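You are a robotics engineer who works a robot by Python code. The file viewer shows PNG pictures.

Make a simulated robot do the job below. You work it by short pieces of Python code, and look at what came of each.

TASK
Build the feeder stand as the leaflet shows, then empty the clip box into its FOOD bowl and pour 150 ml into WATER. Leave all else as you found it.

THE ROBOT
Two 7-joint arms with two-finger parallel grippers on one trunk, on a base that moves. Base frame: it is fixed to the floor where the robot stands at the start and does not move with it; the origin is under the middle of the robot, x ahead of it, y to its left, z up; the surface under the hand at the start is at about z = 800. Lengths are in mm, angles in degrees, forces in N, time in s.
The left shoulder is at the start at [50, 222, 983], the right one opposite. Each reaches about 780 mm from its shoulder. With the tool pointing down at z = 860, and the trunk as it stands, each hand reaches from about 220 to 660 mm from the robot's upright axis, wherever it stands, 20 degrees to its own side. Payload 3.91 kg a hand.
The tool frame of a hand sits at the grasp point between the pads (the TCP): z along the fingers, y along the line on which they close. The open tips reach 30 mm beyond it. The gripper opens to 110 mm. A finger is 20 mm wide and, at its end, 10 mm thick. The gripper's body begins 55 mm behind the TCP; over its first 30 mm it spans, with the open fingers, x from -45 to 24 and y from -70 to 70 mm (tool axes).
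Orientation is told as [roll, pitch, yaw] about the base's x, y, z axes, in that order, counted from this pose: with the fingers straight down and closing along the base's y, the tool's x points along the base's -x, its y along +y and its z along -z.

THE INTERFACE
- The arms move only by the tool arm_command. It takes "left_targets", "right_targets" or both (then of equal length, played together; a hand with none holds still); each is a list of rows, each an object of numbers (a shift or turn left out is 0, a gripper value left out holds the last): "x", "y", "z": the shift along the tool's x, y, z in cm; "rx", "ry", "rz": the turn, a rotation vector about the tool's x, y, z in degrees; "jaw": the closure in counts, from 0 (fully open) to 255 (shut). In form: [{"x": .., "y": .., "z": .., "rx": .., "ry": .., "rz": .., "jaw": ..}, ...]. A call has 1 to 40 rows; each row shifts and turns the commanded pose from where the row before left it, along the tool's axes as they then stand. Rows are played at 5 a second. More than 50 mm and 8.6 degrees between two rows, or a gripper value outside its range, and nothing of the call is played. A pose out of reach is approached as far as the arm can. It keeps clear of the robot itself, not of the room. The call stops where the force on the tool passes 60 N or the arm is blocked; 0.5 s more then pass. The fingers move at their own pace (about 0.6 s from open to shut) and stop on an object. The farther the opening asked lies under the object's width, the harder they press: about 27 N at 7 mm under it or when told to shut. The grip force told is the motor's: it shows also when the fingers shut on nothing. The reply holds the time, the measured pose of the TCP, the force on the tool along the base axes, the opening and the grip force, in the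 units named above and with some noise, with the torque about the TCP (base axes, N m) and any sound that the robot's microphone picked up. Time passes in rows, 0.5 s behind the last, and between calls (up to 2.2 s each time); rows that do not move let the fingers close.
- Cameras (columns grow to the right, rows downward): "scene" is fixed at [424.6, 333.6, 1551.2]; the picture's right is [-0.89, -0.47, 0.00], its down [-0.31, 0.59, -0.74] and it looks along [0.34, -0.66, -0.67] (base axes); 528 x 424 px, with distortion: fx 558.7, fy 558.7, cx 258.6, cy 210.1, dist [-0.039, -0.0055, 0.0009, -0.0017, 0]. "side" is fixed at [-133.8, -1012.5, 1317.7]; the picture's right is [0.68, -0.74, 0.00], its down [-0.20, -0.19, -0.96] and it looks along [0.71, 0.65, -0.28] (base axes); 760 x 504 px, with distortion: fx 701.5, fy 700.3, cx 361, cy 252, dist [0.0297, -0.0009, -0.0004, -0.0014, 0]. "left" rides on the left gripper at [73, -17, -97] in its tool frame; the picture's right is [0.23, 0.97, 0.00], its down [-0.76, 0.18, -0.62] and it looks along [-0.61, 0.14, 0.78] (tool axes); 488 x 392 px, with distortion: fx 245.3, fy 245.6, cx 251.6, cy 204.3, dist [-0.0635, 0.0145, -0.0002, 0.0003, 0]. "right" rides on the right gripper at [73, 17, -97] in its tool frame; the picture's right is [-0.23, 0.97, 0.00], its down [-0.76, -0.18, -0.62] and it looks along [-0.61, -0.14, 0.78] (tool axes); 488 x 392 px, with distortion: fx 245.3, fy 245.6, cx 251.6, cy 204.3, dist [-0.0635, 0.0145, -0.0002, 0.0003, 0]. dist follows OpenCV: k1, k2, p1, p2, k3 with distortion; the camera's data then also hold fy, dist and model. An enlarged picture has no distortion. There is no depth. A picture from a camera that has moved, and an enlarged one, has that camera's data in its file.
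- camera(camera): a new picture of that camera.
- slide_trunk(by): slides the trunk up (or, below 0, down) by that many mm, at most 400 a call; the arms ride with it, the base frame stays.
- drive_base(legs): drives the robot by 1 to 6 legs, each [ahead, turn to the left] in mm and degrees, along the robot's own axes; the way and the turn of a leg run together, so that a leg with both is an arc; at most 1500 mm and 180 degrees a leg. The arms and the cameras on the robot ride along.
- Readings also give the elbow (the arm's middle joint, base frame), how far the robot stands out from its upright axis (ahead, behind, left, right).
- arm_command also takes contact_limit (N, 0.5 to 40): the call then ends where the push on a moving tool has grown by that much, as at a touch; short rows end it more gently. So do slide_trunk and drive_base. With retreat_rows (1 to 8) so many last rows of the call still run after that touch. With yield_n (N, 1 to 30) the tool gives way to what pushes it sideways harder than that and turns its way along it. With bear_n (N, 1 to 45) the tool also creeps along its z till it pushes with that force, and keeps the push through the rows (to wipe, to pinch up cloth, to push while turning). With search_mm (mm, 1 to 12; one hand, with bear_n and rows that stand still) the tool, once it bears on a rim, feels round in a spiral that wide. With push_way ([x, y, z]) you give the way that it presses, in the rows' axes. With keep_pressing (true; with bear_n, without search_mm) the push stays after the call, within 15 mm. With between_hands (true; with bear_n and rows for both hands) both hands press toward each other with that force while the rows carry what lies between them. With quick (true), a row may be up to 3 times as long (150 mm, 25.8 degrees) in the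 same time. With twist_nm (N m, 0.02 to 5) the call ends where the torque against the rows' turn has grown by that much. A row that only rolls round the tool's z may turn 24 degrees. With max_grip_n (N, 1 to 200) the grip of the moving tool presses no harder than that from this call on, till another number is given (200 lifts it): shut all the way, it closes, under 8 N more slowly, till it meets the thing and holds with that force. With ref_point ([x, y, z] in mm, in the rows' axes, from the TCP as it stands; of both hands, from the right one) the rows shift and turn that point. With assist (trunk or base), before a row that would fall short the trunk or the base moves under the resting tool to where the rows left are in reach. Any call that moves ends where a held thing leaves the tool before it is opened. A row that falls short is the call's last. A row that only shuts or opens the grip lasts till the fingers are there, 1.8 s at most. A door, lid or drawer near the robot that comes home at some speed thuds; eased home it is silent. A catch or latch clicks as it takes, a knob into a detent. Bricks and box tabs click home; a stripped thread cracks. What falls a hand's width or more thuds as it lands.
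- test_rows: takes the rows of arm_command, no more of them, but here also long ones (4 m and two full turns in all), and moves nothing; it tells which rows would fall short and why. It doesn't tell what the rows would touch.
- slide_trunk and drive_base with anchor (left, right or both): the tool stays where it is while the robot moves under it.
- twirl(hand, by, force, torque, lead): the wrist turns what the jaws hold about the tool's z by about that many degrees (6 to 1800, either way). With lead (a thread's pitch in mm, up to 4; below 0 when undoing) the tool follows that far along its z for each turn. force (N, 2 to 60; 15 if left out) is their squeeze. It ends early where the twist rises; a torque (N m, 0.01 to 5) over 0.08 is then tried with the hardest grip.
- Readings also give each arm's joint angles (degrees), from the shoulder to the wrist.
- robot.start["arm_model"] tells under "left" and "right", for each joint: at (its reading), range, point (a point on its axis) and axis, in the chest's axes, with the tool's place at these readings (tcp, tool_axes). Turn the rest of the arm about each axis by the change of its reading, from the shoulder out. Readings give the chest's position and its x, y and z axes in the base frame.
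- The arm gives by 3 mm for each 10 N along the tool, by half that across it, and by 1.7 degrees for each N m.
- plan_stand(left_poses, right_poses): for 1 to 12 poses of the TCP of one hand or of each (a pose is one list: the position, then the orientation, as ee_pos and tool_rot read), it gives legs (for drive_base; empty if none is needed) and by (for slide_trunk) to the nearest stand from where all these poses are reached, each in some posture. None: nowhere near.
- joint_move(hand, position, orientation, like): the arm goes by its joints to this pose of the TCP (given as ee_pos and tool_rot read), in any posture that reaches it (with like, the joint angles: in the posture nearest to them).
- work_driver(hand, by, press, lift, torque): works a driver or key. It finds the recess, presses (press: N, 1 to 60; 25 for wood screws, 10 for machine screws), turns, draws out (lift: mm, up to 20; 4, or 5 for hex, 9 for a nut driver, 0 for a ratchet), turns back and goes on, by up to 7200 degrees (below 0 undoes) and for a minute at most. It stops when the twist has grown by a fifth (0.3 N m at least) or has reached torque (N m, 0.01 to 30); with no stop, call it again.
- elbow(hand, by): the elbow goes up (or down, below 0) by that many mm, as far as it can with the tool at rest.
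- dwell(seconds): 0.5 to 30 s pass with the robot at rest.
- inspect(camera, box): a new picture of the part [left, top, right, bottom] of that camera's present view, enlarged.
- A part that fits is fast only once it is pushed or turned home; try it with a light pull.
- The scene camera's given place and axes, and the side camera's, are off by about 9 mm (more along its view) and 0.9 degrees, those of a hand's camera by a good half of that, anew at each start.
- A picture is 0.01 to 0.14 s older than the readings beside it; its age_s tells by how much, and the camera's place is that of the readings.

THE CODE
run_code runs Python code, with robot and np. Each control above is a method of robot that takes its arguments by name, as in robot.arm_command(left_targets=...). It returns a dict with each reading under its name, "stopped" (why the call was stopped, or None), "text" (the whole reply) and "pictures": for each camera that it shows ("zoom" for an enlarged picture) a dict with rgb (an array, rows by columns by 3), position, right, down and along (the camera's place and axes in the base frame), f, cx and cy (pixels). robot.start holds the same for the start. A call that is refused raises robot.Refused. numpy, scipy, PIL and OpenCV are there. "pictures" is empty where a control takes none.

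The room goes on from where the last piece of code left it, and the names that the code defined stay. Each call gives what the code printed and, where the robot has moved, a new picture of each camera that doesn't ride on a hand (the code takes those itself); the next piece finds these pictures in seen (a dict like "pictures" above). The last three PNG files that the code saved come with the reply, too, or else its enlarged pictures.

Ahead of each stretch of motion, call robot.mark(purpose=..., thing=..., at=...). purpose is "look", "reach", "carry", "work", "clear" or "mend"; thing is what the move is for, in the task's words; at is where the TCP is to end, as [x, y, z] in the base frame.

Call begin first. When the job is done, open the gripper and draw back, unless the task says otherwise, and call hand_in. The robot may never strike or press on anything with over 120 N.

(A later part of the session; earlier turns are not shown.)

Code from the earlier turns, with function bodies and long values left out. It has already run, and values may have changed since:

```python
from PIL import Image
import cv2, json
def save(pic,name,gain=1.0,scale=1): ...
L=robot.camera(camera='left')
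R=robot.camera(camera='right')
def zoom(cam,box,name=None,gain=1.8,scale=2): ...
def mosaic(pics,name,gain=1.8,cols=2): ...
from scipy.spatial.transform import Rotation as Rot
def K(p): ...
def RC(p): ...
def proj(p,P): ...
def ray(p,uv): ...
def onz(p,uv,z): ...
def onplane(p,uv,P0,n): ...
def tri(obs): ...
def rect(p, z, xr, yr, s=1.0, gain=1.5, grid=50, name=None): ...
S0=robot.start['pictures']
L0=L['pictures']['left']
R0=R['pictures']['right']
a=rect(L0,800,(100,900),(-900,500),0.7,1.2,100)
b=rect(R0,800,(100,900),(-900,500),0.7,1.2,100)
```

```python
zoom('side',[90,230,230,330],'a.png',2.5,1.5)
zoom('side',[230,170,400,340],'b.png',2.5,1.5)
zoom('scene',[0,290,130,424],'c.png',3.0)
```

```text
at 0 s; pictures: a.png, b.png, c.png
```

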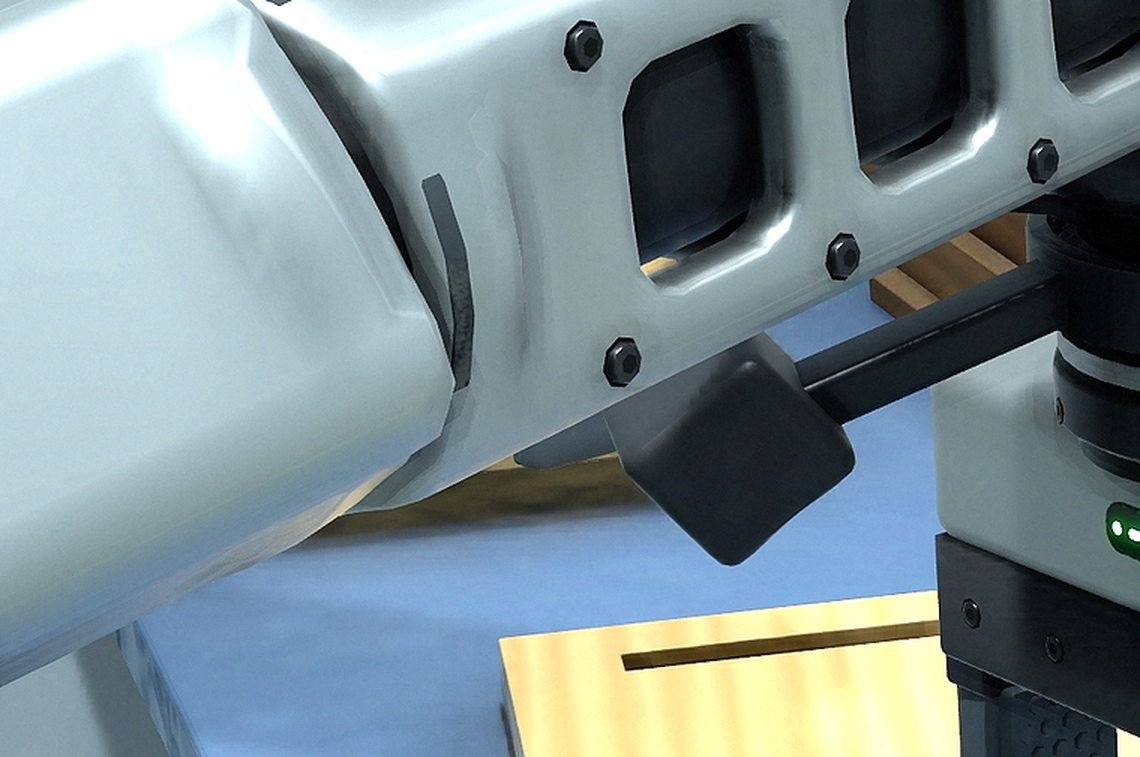

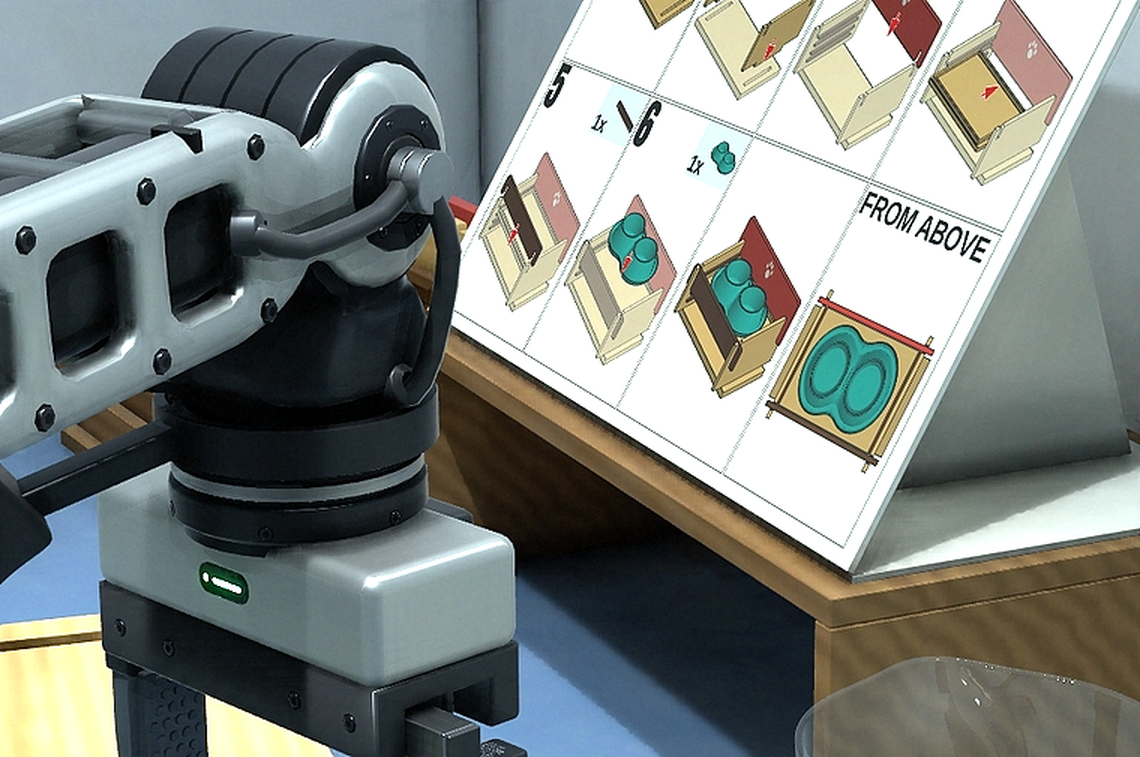

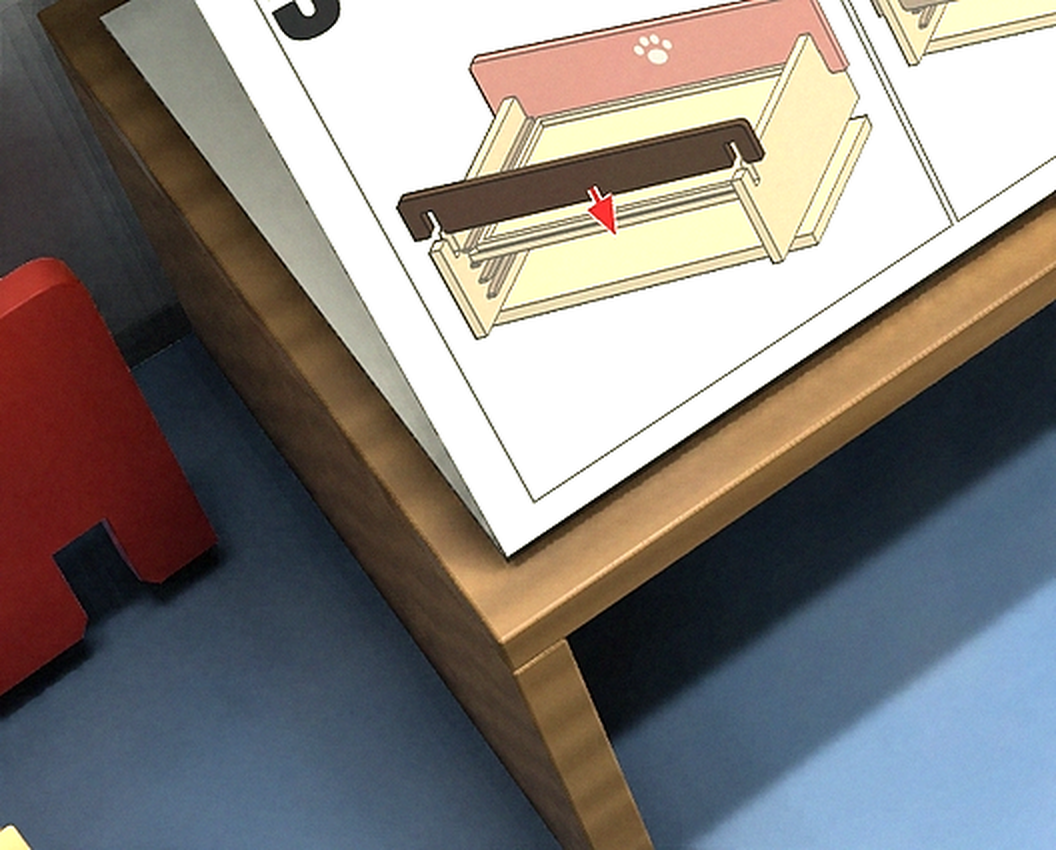

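```python
from scipy.spatial.transform import Slerp
RB=np.diag([-1.,1,-1])
def rpy2R(r): return Rot.from_euler('xyz',r,degrees=True).as_matrix()@RB
def R2rpy(Rm): return Rot.from_matrix(Rm@RB).as_euler('xyz',degrees=True)
def Rax(ax,deg):
    ax=np.array(ax,float); return Rot.from_rotvec(ax/np.linalg.norm(ax)*np.radians(deg)).as_matrix()
ST={'last':robot.start}
def meas(h,r=None):
    r=r or ST['last']; return np.array(r[h+'_ee_pos'],float), rpy2R(r[h+'_tool_rot'])
CMD={h:meas(h) for h in('left','right')}
def sync(h=None):
    for k in ([h] if h else ['left','right']): CMD[k]=meas(k)
def asR(o):
    o=np.array(o,float); return o if o.shape==(3,3) else rpy2R(o)
def dense(p0,R0,wps,n=60):
    Ps=[p0];Rs=[R0];seg=[0.]
    p,Rm=p0,R0
    for i,w in enumerate(wps):
        q=np.array(w[0],float); Q=Rm if w[1] is None else asR(w[1])
        rv=Rot.from_matrix(Rm.T@Q).as_rotvec()
        for t in np.linspace(0,1,n+1)[1:]:
            Ps.append(p+(q-p)*t); Rs.append(Rm@Rot.from_rotvec(rv*t).as_matrix()); seg.append(i+t)
        p,Rm=q,Q
    return np.array(Ps),np.array(Rs),np.array(seg)
def plan(h,wps,v=40,w=7,nrows=None,blend=0,ease=True,start=None):
    """wps: (pos, ori or None, jaw or None). returns list of (p,R,jaw)"""
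    p0,R0=start or CMD[h]
    Ps,Rs,seg=dense(p0,R0,wps)
    d=np.linalg.norm(np.diff(Ps,axis=0),axis=1)
    a=np.degrees(Rot.from_matrix(np.einsum('nji,njk->nik',Rs[:-1],Rs[1:])).magnitude())
    c=np.r_[0,np.cumsum(np.maximum(np.maximum(d/v,a/w),1e-6))]
    T=c[-1]
    if ease and T>1.5:
        n=nrows or int(np.ceil(T+1.2)); wt=np.ones(n); wt[0]=0.55; wt[-1]=0.3
        if n>3: wt[-2]=0.75
        while not nrows and T/wt.sum()>1: wt=np.insert(wt,1,1.0)
    else:
        n=nrows or max(1,int(np.ceil(T-1e-3))); wt=np.ones(n)
    ts=np.cumsum(wt)/wt.sum()*T
    sl=Slerp(c,Rot.from_matrix(Rs)); out=[]
    for k,t in enumerate(ts):
        t=min(t,T); 
        b=min(blend,t,T-t)
        tt=np.clip(np.linspace(t-b,t+b,9),0,T)
        p=np.array([np.interp(tt,c,Ps[:,j]).mean() for j in range(3)])
        s=np.interp(t,c,seg); i=min(int(max(s-1e-6,0)),len(wps)-1)
        jaw=wps[i][2] if len(wps[i])>2 else None
        out.append((p,sl(t).as_matrix(),jaw))
    return out
def torows(h,poses,start=None):
    p,Rm=start or CMD[h]; rows=[]
    for q,Q,j in poses:
        s=Rm.T@(q-p)/10; r=np.degrees(Rot.from_matrix(Rm.T@Q).as_rotvec())
        row=dict(x=float(s[0]),y=float(s[1]),z=float(s[2]),rx=float(r[0]),ry=float(r[1]),rz=float(r[2]))
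        if j is not None: row['jaw']=float(j)
        rows.append(row); p,Rm=q,Q
    return rows
def jaw(mm): return float(np.clip(255*(1-mm/110),0,255))
def brief(r,hs=('left','right')):
    print('t',r['clock'],'stopped:',r['stopped'],'base',r['robot x, y, heading'],'chest z',r['chest position'][2])
    for h in hs: print(' ',h,r[h+'_ee_pos'],r[h+'_tool_rot'],'F',r[h+'_force'],'T',r[h+'_wrist_torque'],'w',r[h+'_grip_width'],r[h+'_gripper_force'],'\n     q',r[h+'_joint angles'],'elb',r[h+'_elbow'])
    keys=[k for k in r if k not in robot.start and k!='pictures']
    for k in keys: print('  ',k,':',r[k])
    ex=[l for l in r['text'].split('\n') if l.split(':')[0] not in r]
    if ex: print('  text:',ex)
def play(left=None,right=None,quiet=False,**kw):
    P={'left':left,'right':right}; hs=[h for h in P if P[h]]
    n=max(len(P[h]) for h in hs)
    for h in hs: P[h]=list(P[h])+[(P[h][-1][0],P[h][-1][1],None)]*(n-len(P[h]))
    for i in range(0,n,40):
        r=robot.arm_command(**{h+'_targets':torows(h,P[h][i:i+40]) for h in hs},**kw); ST['last']=r
        for h in hs:
            CMD[h]=P[h][i:i+40][-1][:2]
            p,Rm=meas(h); e=np.linalg.norm(p-CMD[h][0]); ea=np.degrees(Rot.from_matrix(Rm.T@CMD[h][1]).magnitude())
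            if r['stopped'] or e>4 or ea>2.5 or any(k in kw for k in('bear_n','yield_n','ref_point')):
                print('  resync',h,'err',round(e,1),round(ea,1)); sync(h)
        if r['stopped']: break
    if not quiet: brief(r,hs)
    return r
def test(left=None,right=None):
    P={'left':left,'right':right}; hs=[h for h in P if P[h]]
    n=max(len(P[h]) for h in hs)
    for h in hs: P[h]=list(P[h])+[(P[h][-1][0],P[h][-1][1],None)]*(n-len(P[h]))
    r=robot.test_rows(**{h+'_targets':torows(h,P[h]) for h in hs}); print(r['text']); return r
def cam(c): return robot.camera(camera=c)['pictures'][c]
pl=plan('left',[((500,260,1130),(0,-15,-10))])
print(len(pl)); r=test(left=pl); print(r.keys())
```

```text
10
every row is in reach
dict_keys(['stopped', 'text', 'every row is in reach', 'pictures'])
at 0 s; pictures: scene, side
```

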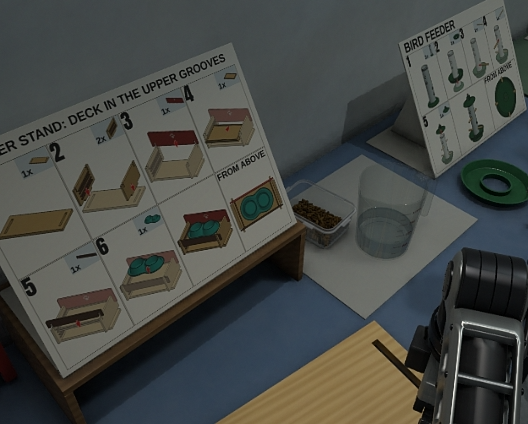

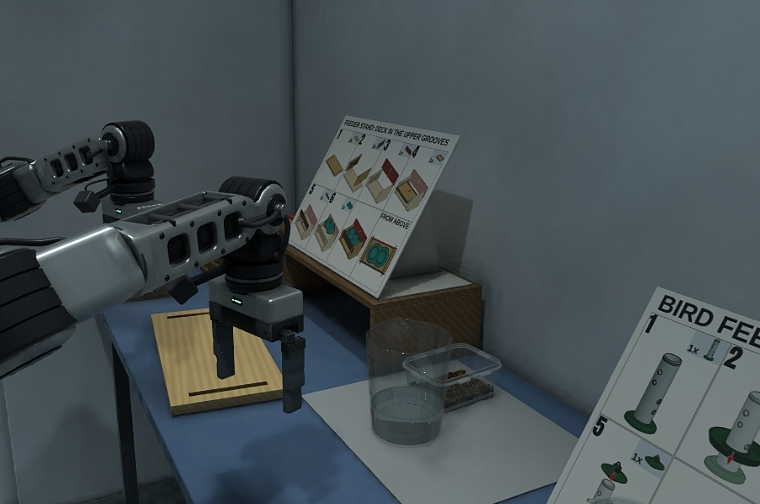

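```python
robot.mark(purpose='look',thing='feeder stand parts in the rack',at=[500,260,1130])
r=play(left=pl)
L1=cam('left'); save(L1,'a.png',1.4,2)
rect(L1,800,(400,1300),(-300,900),0.9,1.4,100,'b.png')
```

```text
t 2.5 stopped: None base [1.8, 1.0, 0.1] chest z 981.9
  left [500.4, 259.4, 1130.3] [0.1, -15.0, -9.9] F [-0.3, 0.3, 0.8] T [0.01, 0.0, -0.01] w 110.0 0.1 
     q [131.7, 35.4, -94.2, 62.0, -73.2, 109.0, -160.4] elb [241.0, 377.9, 1148.8]
   left joints allow a turn about the tool's z of : [10.0, -340.0]
at 3 s; pictures: scene, side, a.png, b.png
```

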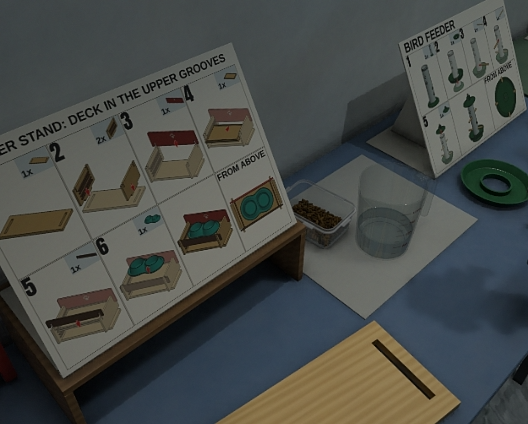

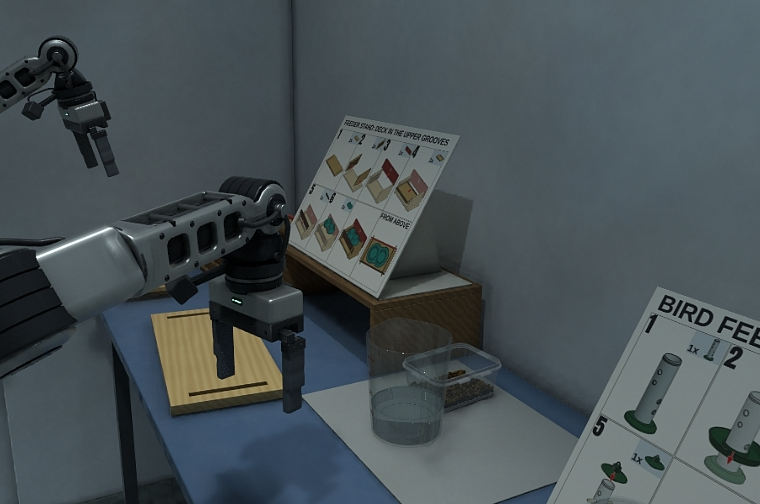

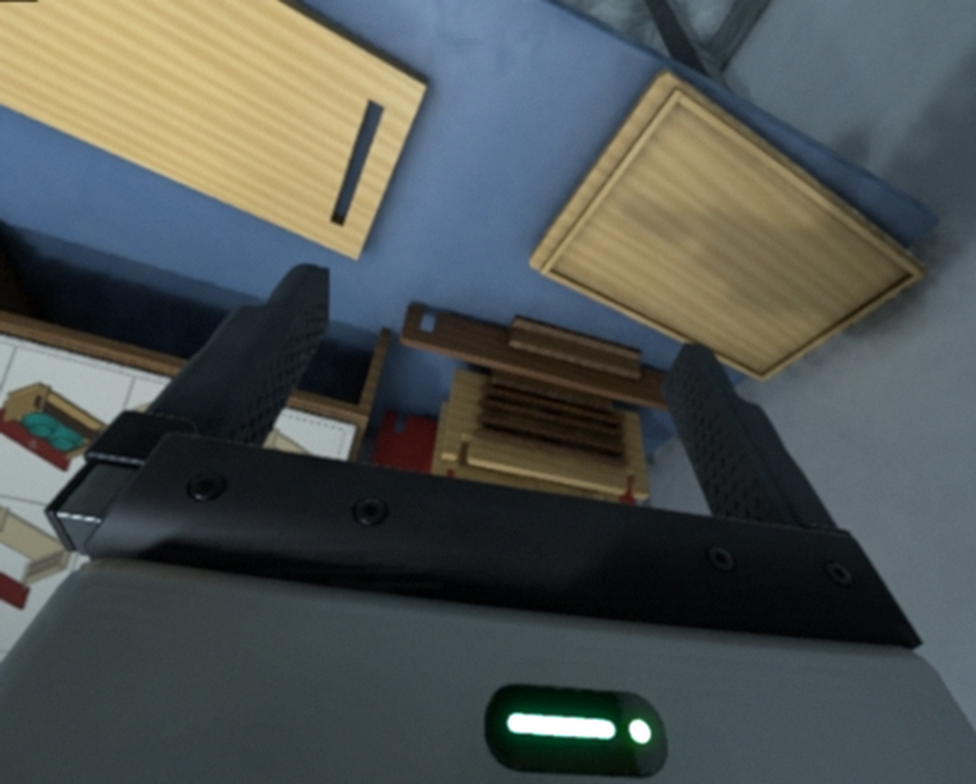

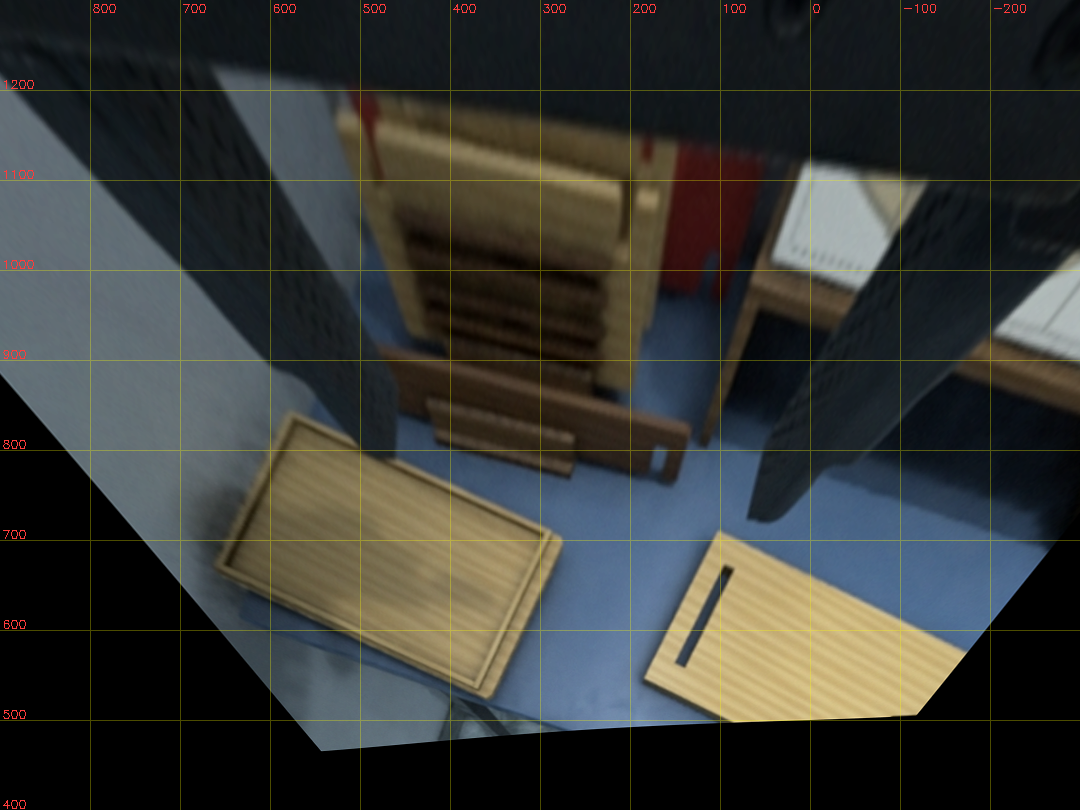

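```python
def zoomr(c,box,name=None,gain=1.8,scale=2,rot=True):
    Z=robot.inspect(camera=c,box=box)['pictures']['zoom']
    if name:
        a=np.clip(255*(Z['rgb']/255.*gain)**0.85,0,255).astype(np.uint8)
        im=Image.fromarray(a).resize((int(a.shape[1]*scale),int(a.shape[0]*scale)),Image.LANCZOS)
        im.save(name)
    return Z
Z1=zoomr('left',[185,130,345,260],'a.png',2.0)
Z2=zoomr('left',[255,20,480,200],'b.png',1.4)
Z3=zoomr('left',[0,90,200,240],'c.png',2.5)
```

```text
at 3 s; pictures: a.png, b.png, c.png
```

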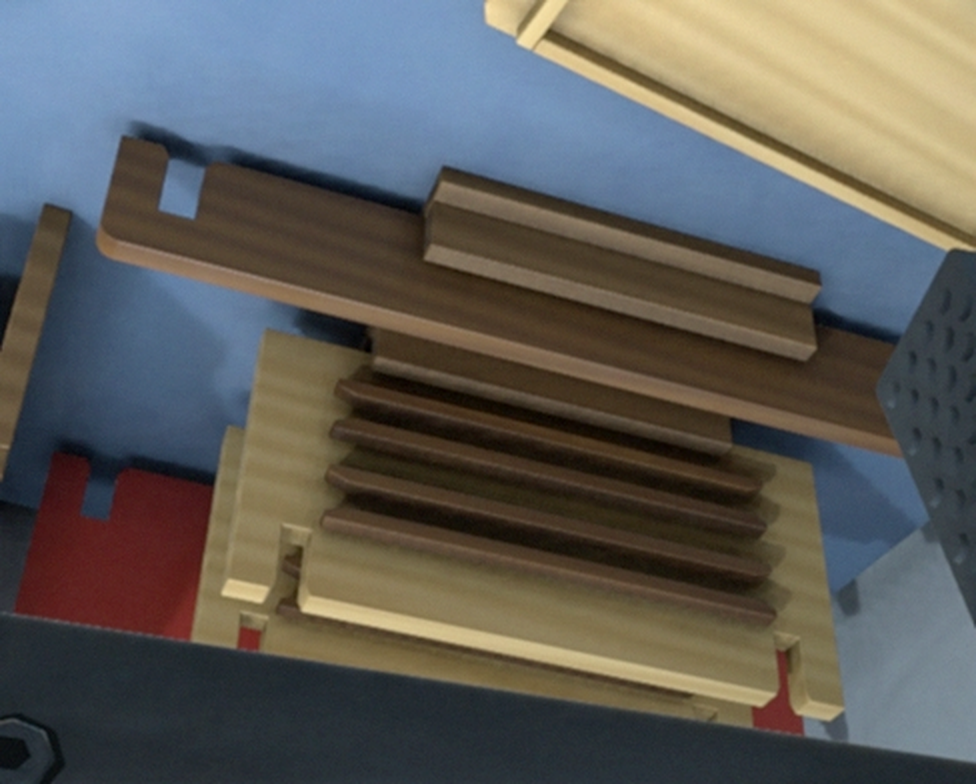

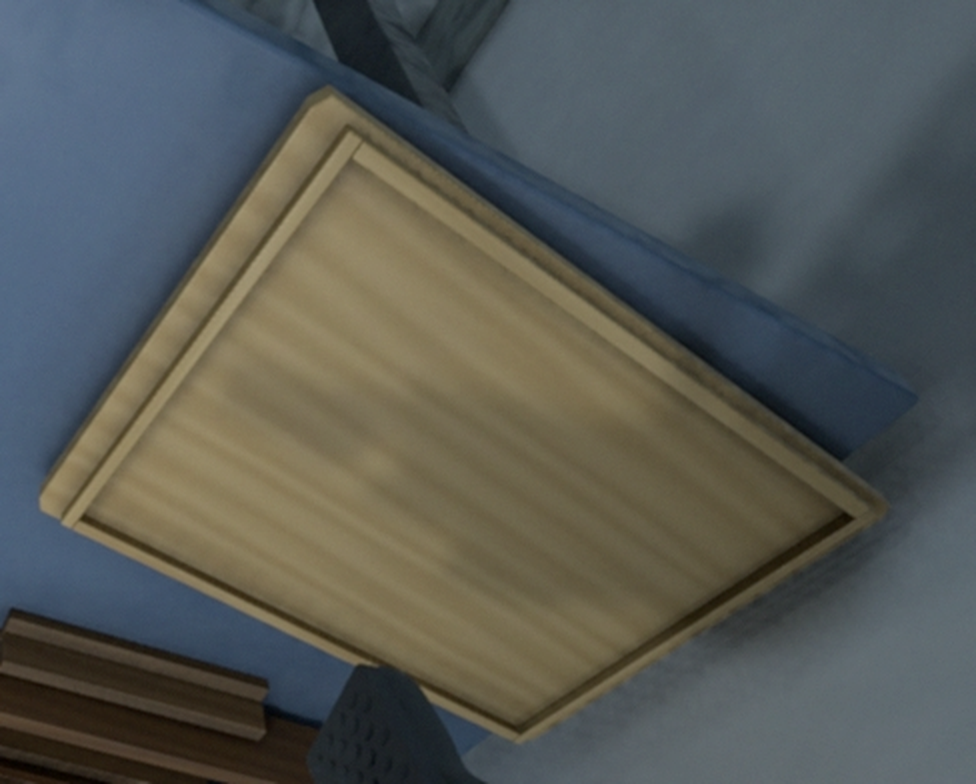

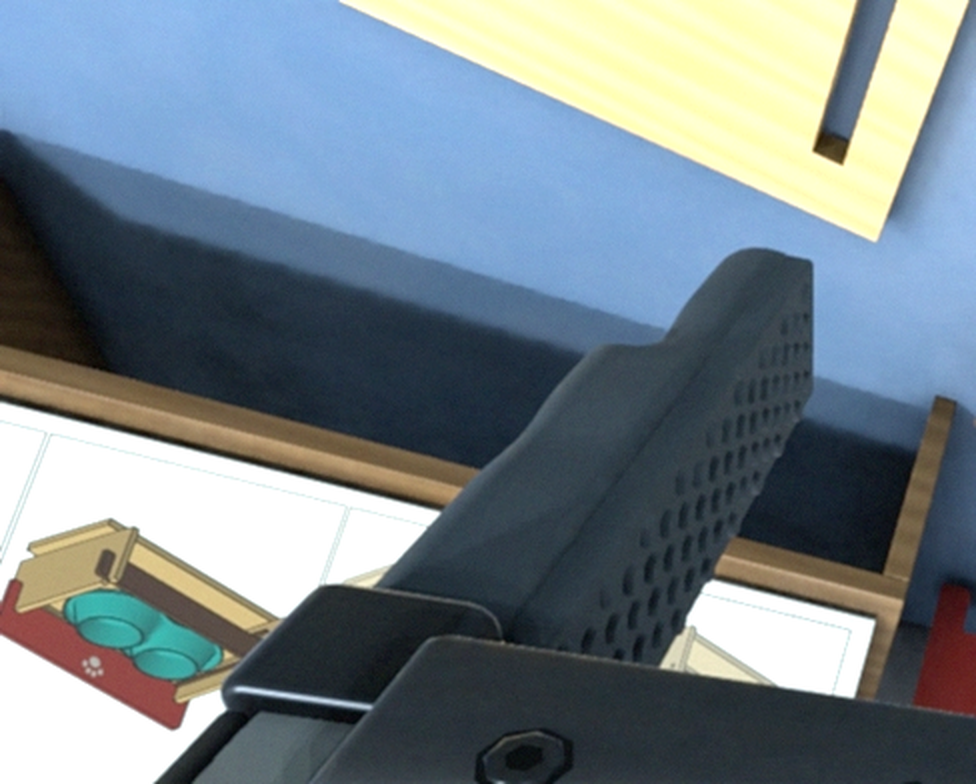

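```python
zoomr('scene',[430,0,528,220],'a.png',2.5)
zoomr('scene',[50,230,320,424],'b.png',5)
zoomr('right',[0,0,244,392],'c.png',1.2)
```

```text
at 3 s; pictures: a.png, b.png, c.png
```

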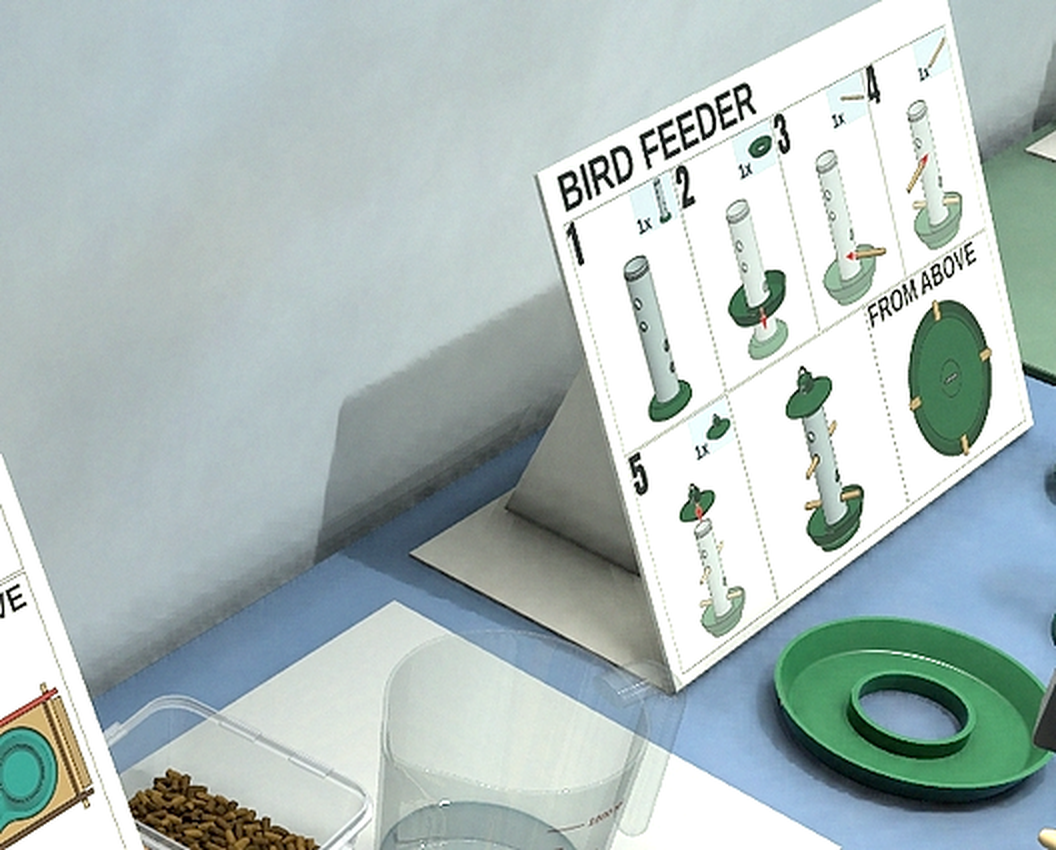

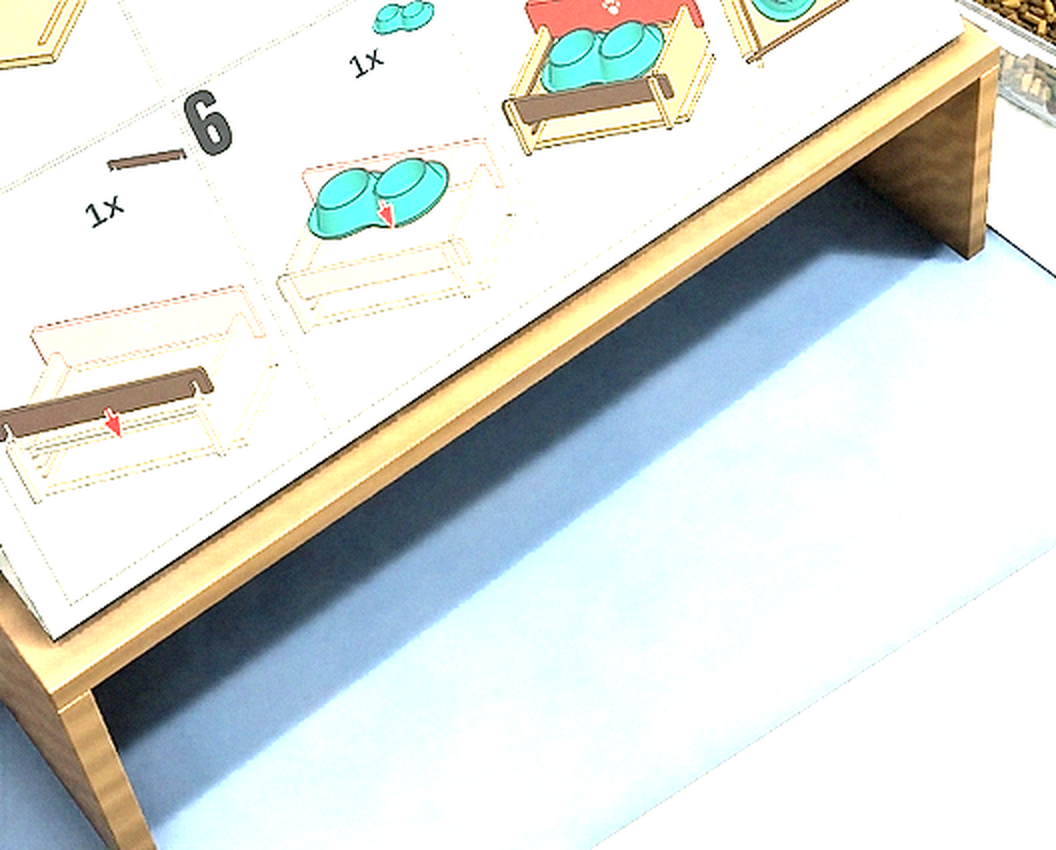

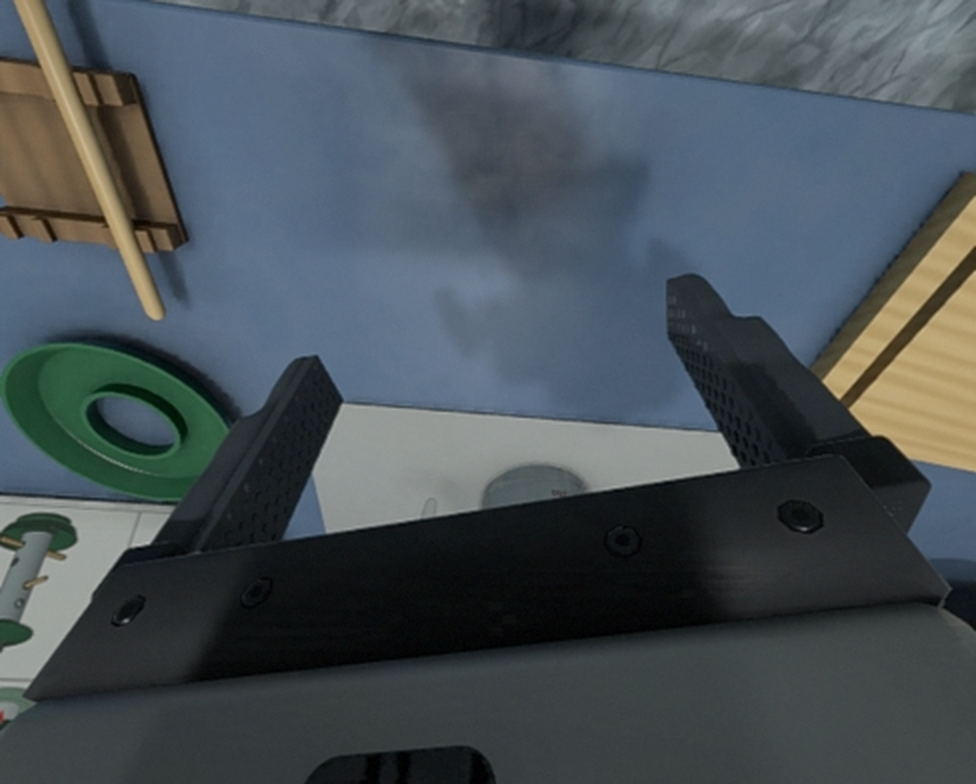

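```python
zoomr('side',[110,260,210,320],'a.png',2.5,1.5)
print(proj(S0['side'],[[530,350,800],[700,280,800],[530,350,840]]))
zoomr('left',[250,20,350,150],'b.png',1.8)
zoomr('left',[330,20,480,150],'c.png',1.8)
```

```text
[[101.2 302.6]
 [188.7 290.6]
 [ 99.3 284.8]]
at 3 s; pictures: a.png, b.png, c.png
```

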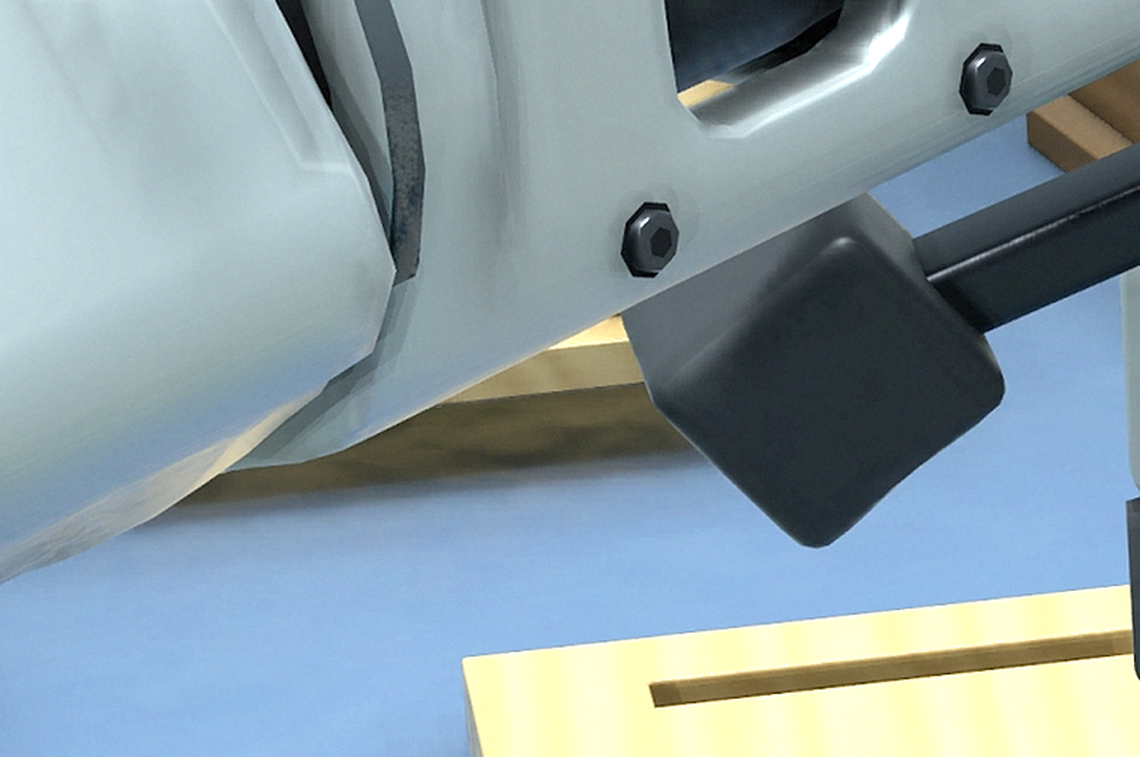

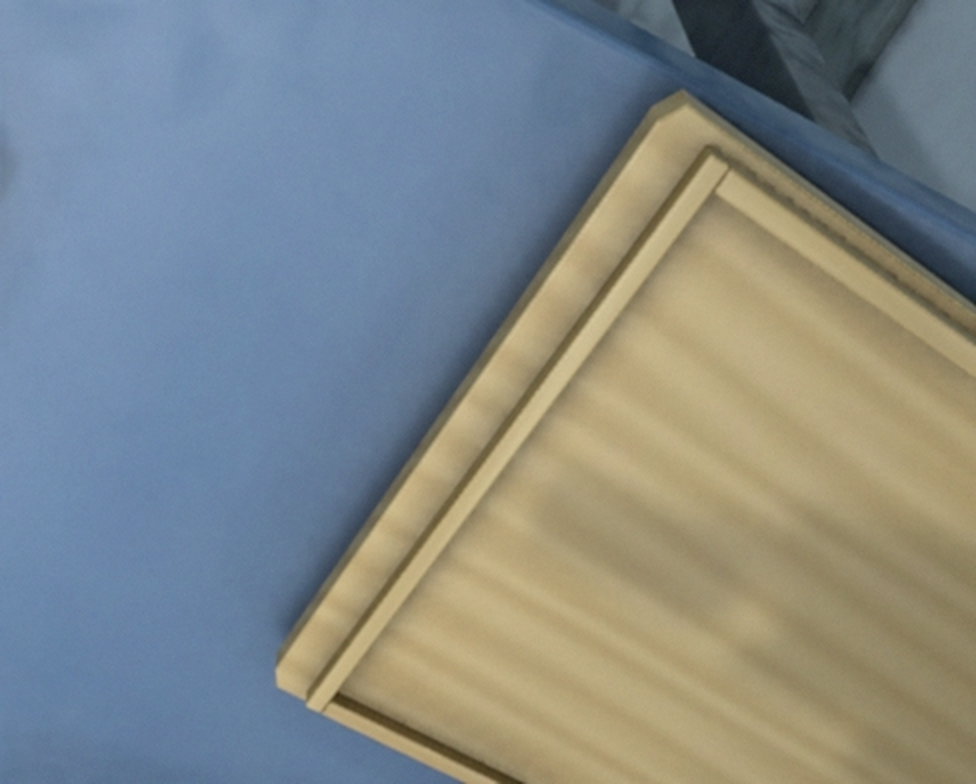

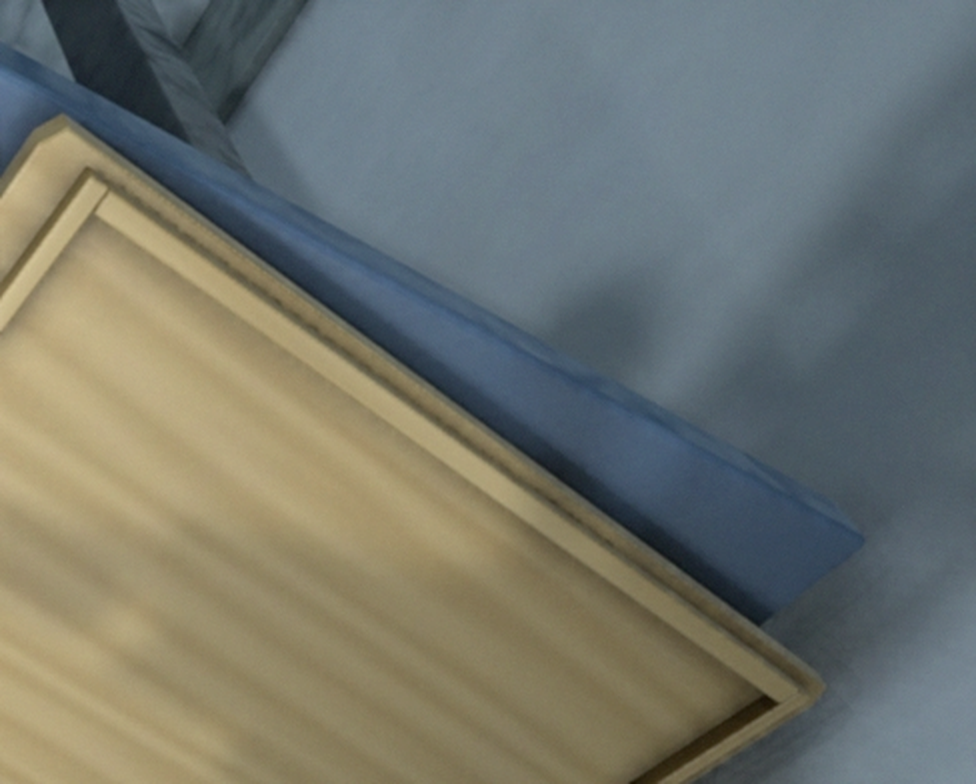

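```python
zoomr('side',[280,250,400,370],'a.png',5,1.5)
zoomr('side',[370,170,510,370],'b.png',2.2,1.5)
zoomr('left',[0,100,110,200],'c.png',6)
```

```text
at 3 s; pictures: a.png, b.png, c.png
```

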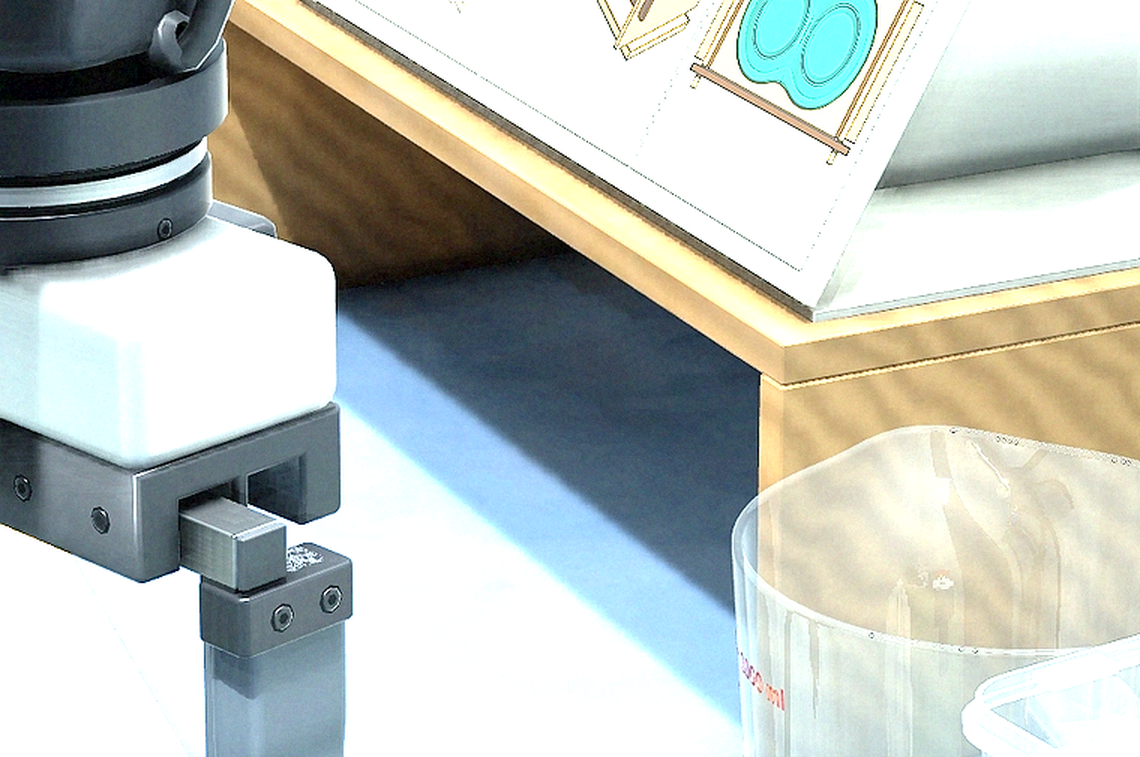

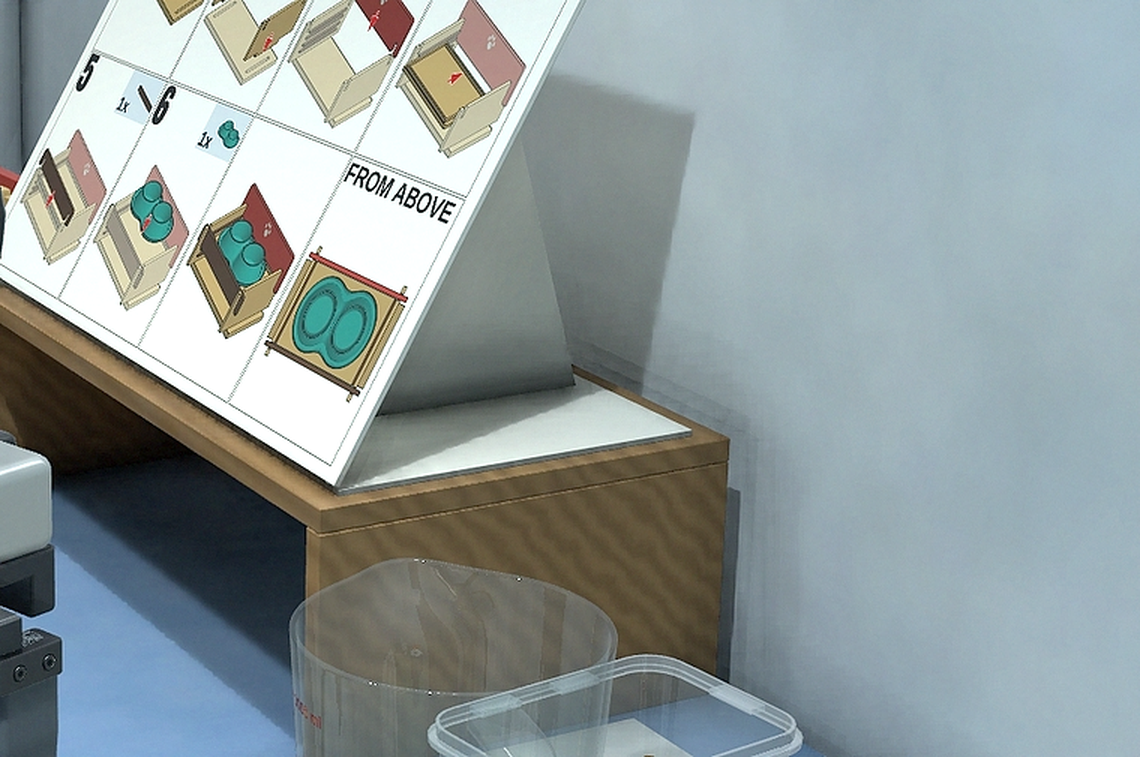

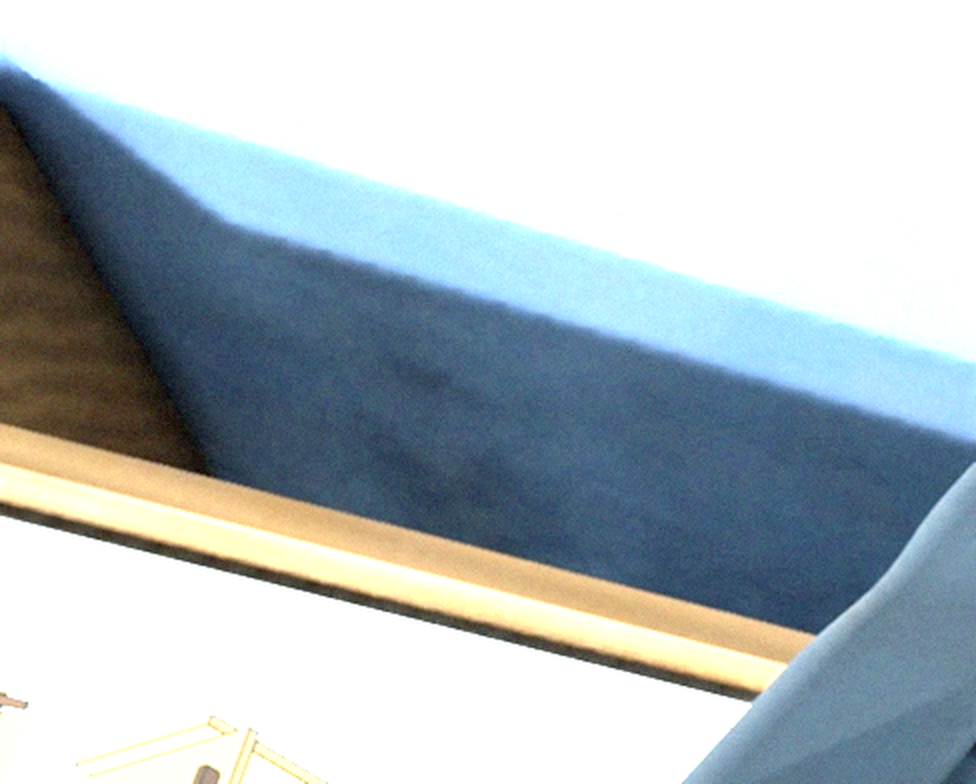

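```python
print(ST['last']['stands out'])
Za=zoomr('left',[120,20,240,140],'a.png',1.2)
Zb=zoomr('scene',[345,310,475,424],'b.png',1.8)
Zc=zoomr('side',[140,300,320,425],'c.png',1.6,1.5)
```

```text
[531.0, 293.0, 440.0, 549.0]
at 3 s; pictures: a.png, b.png, c.png
```

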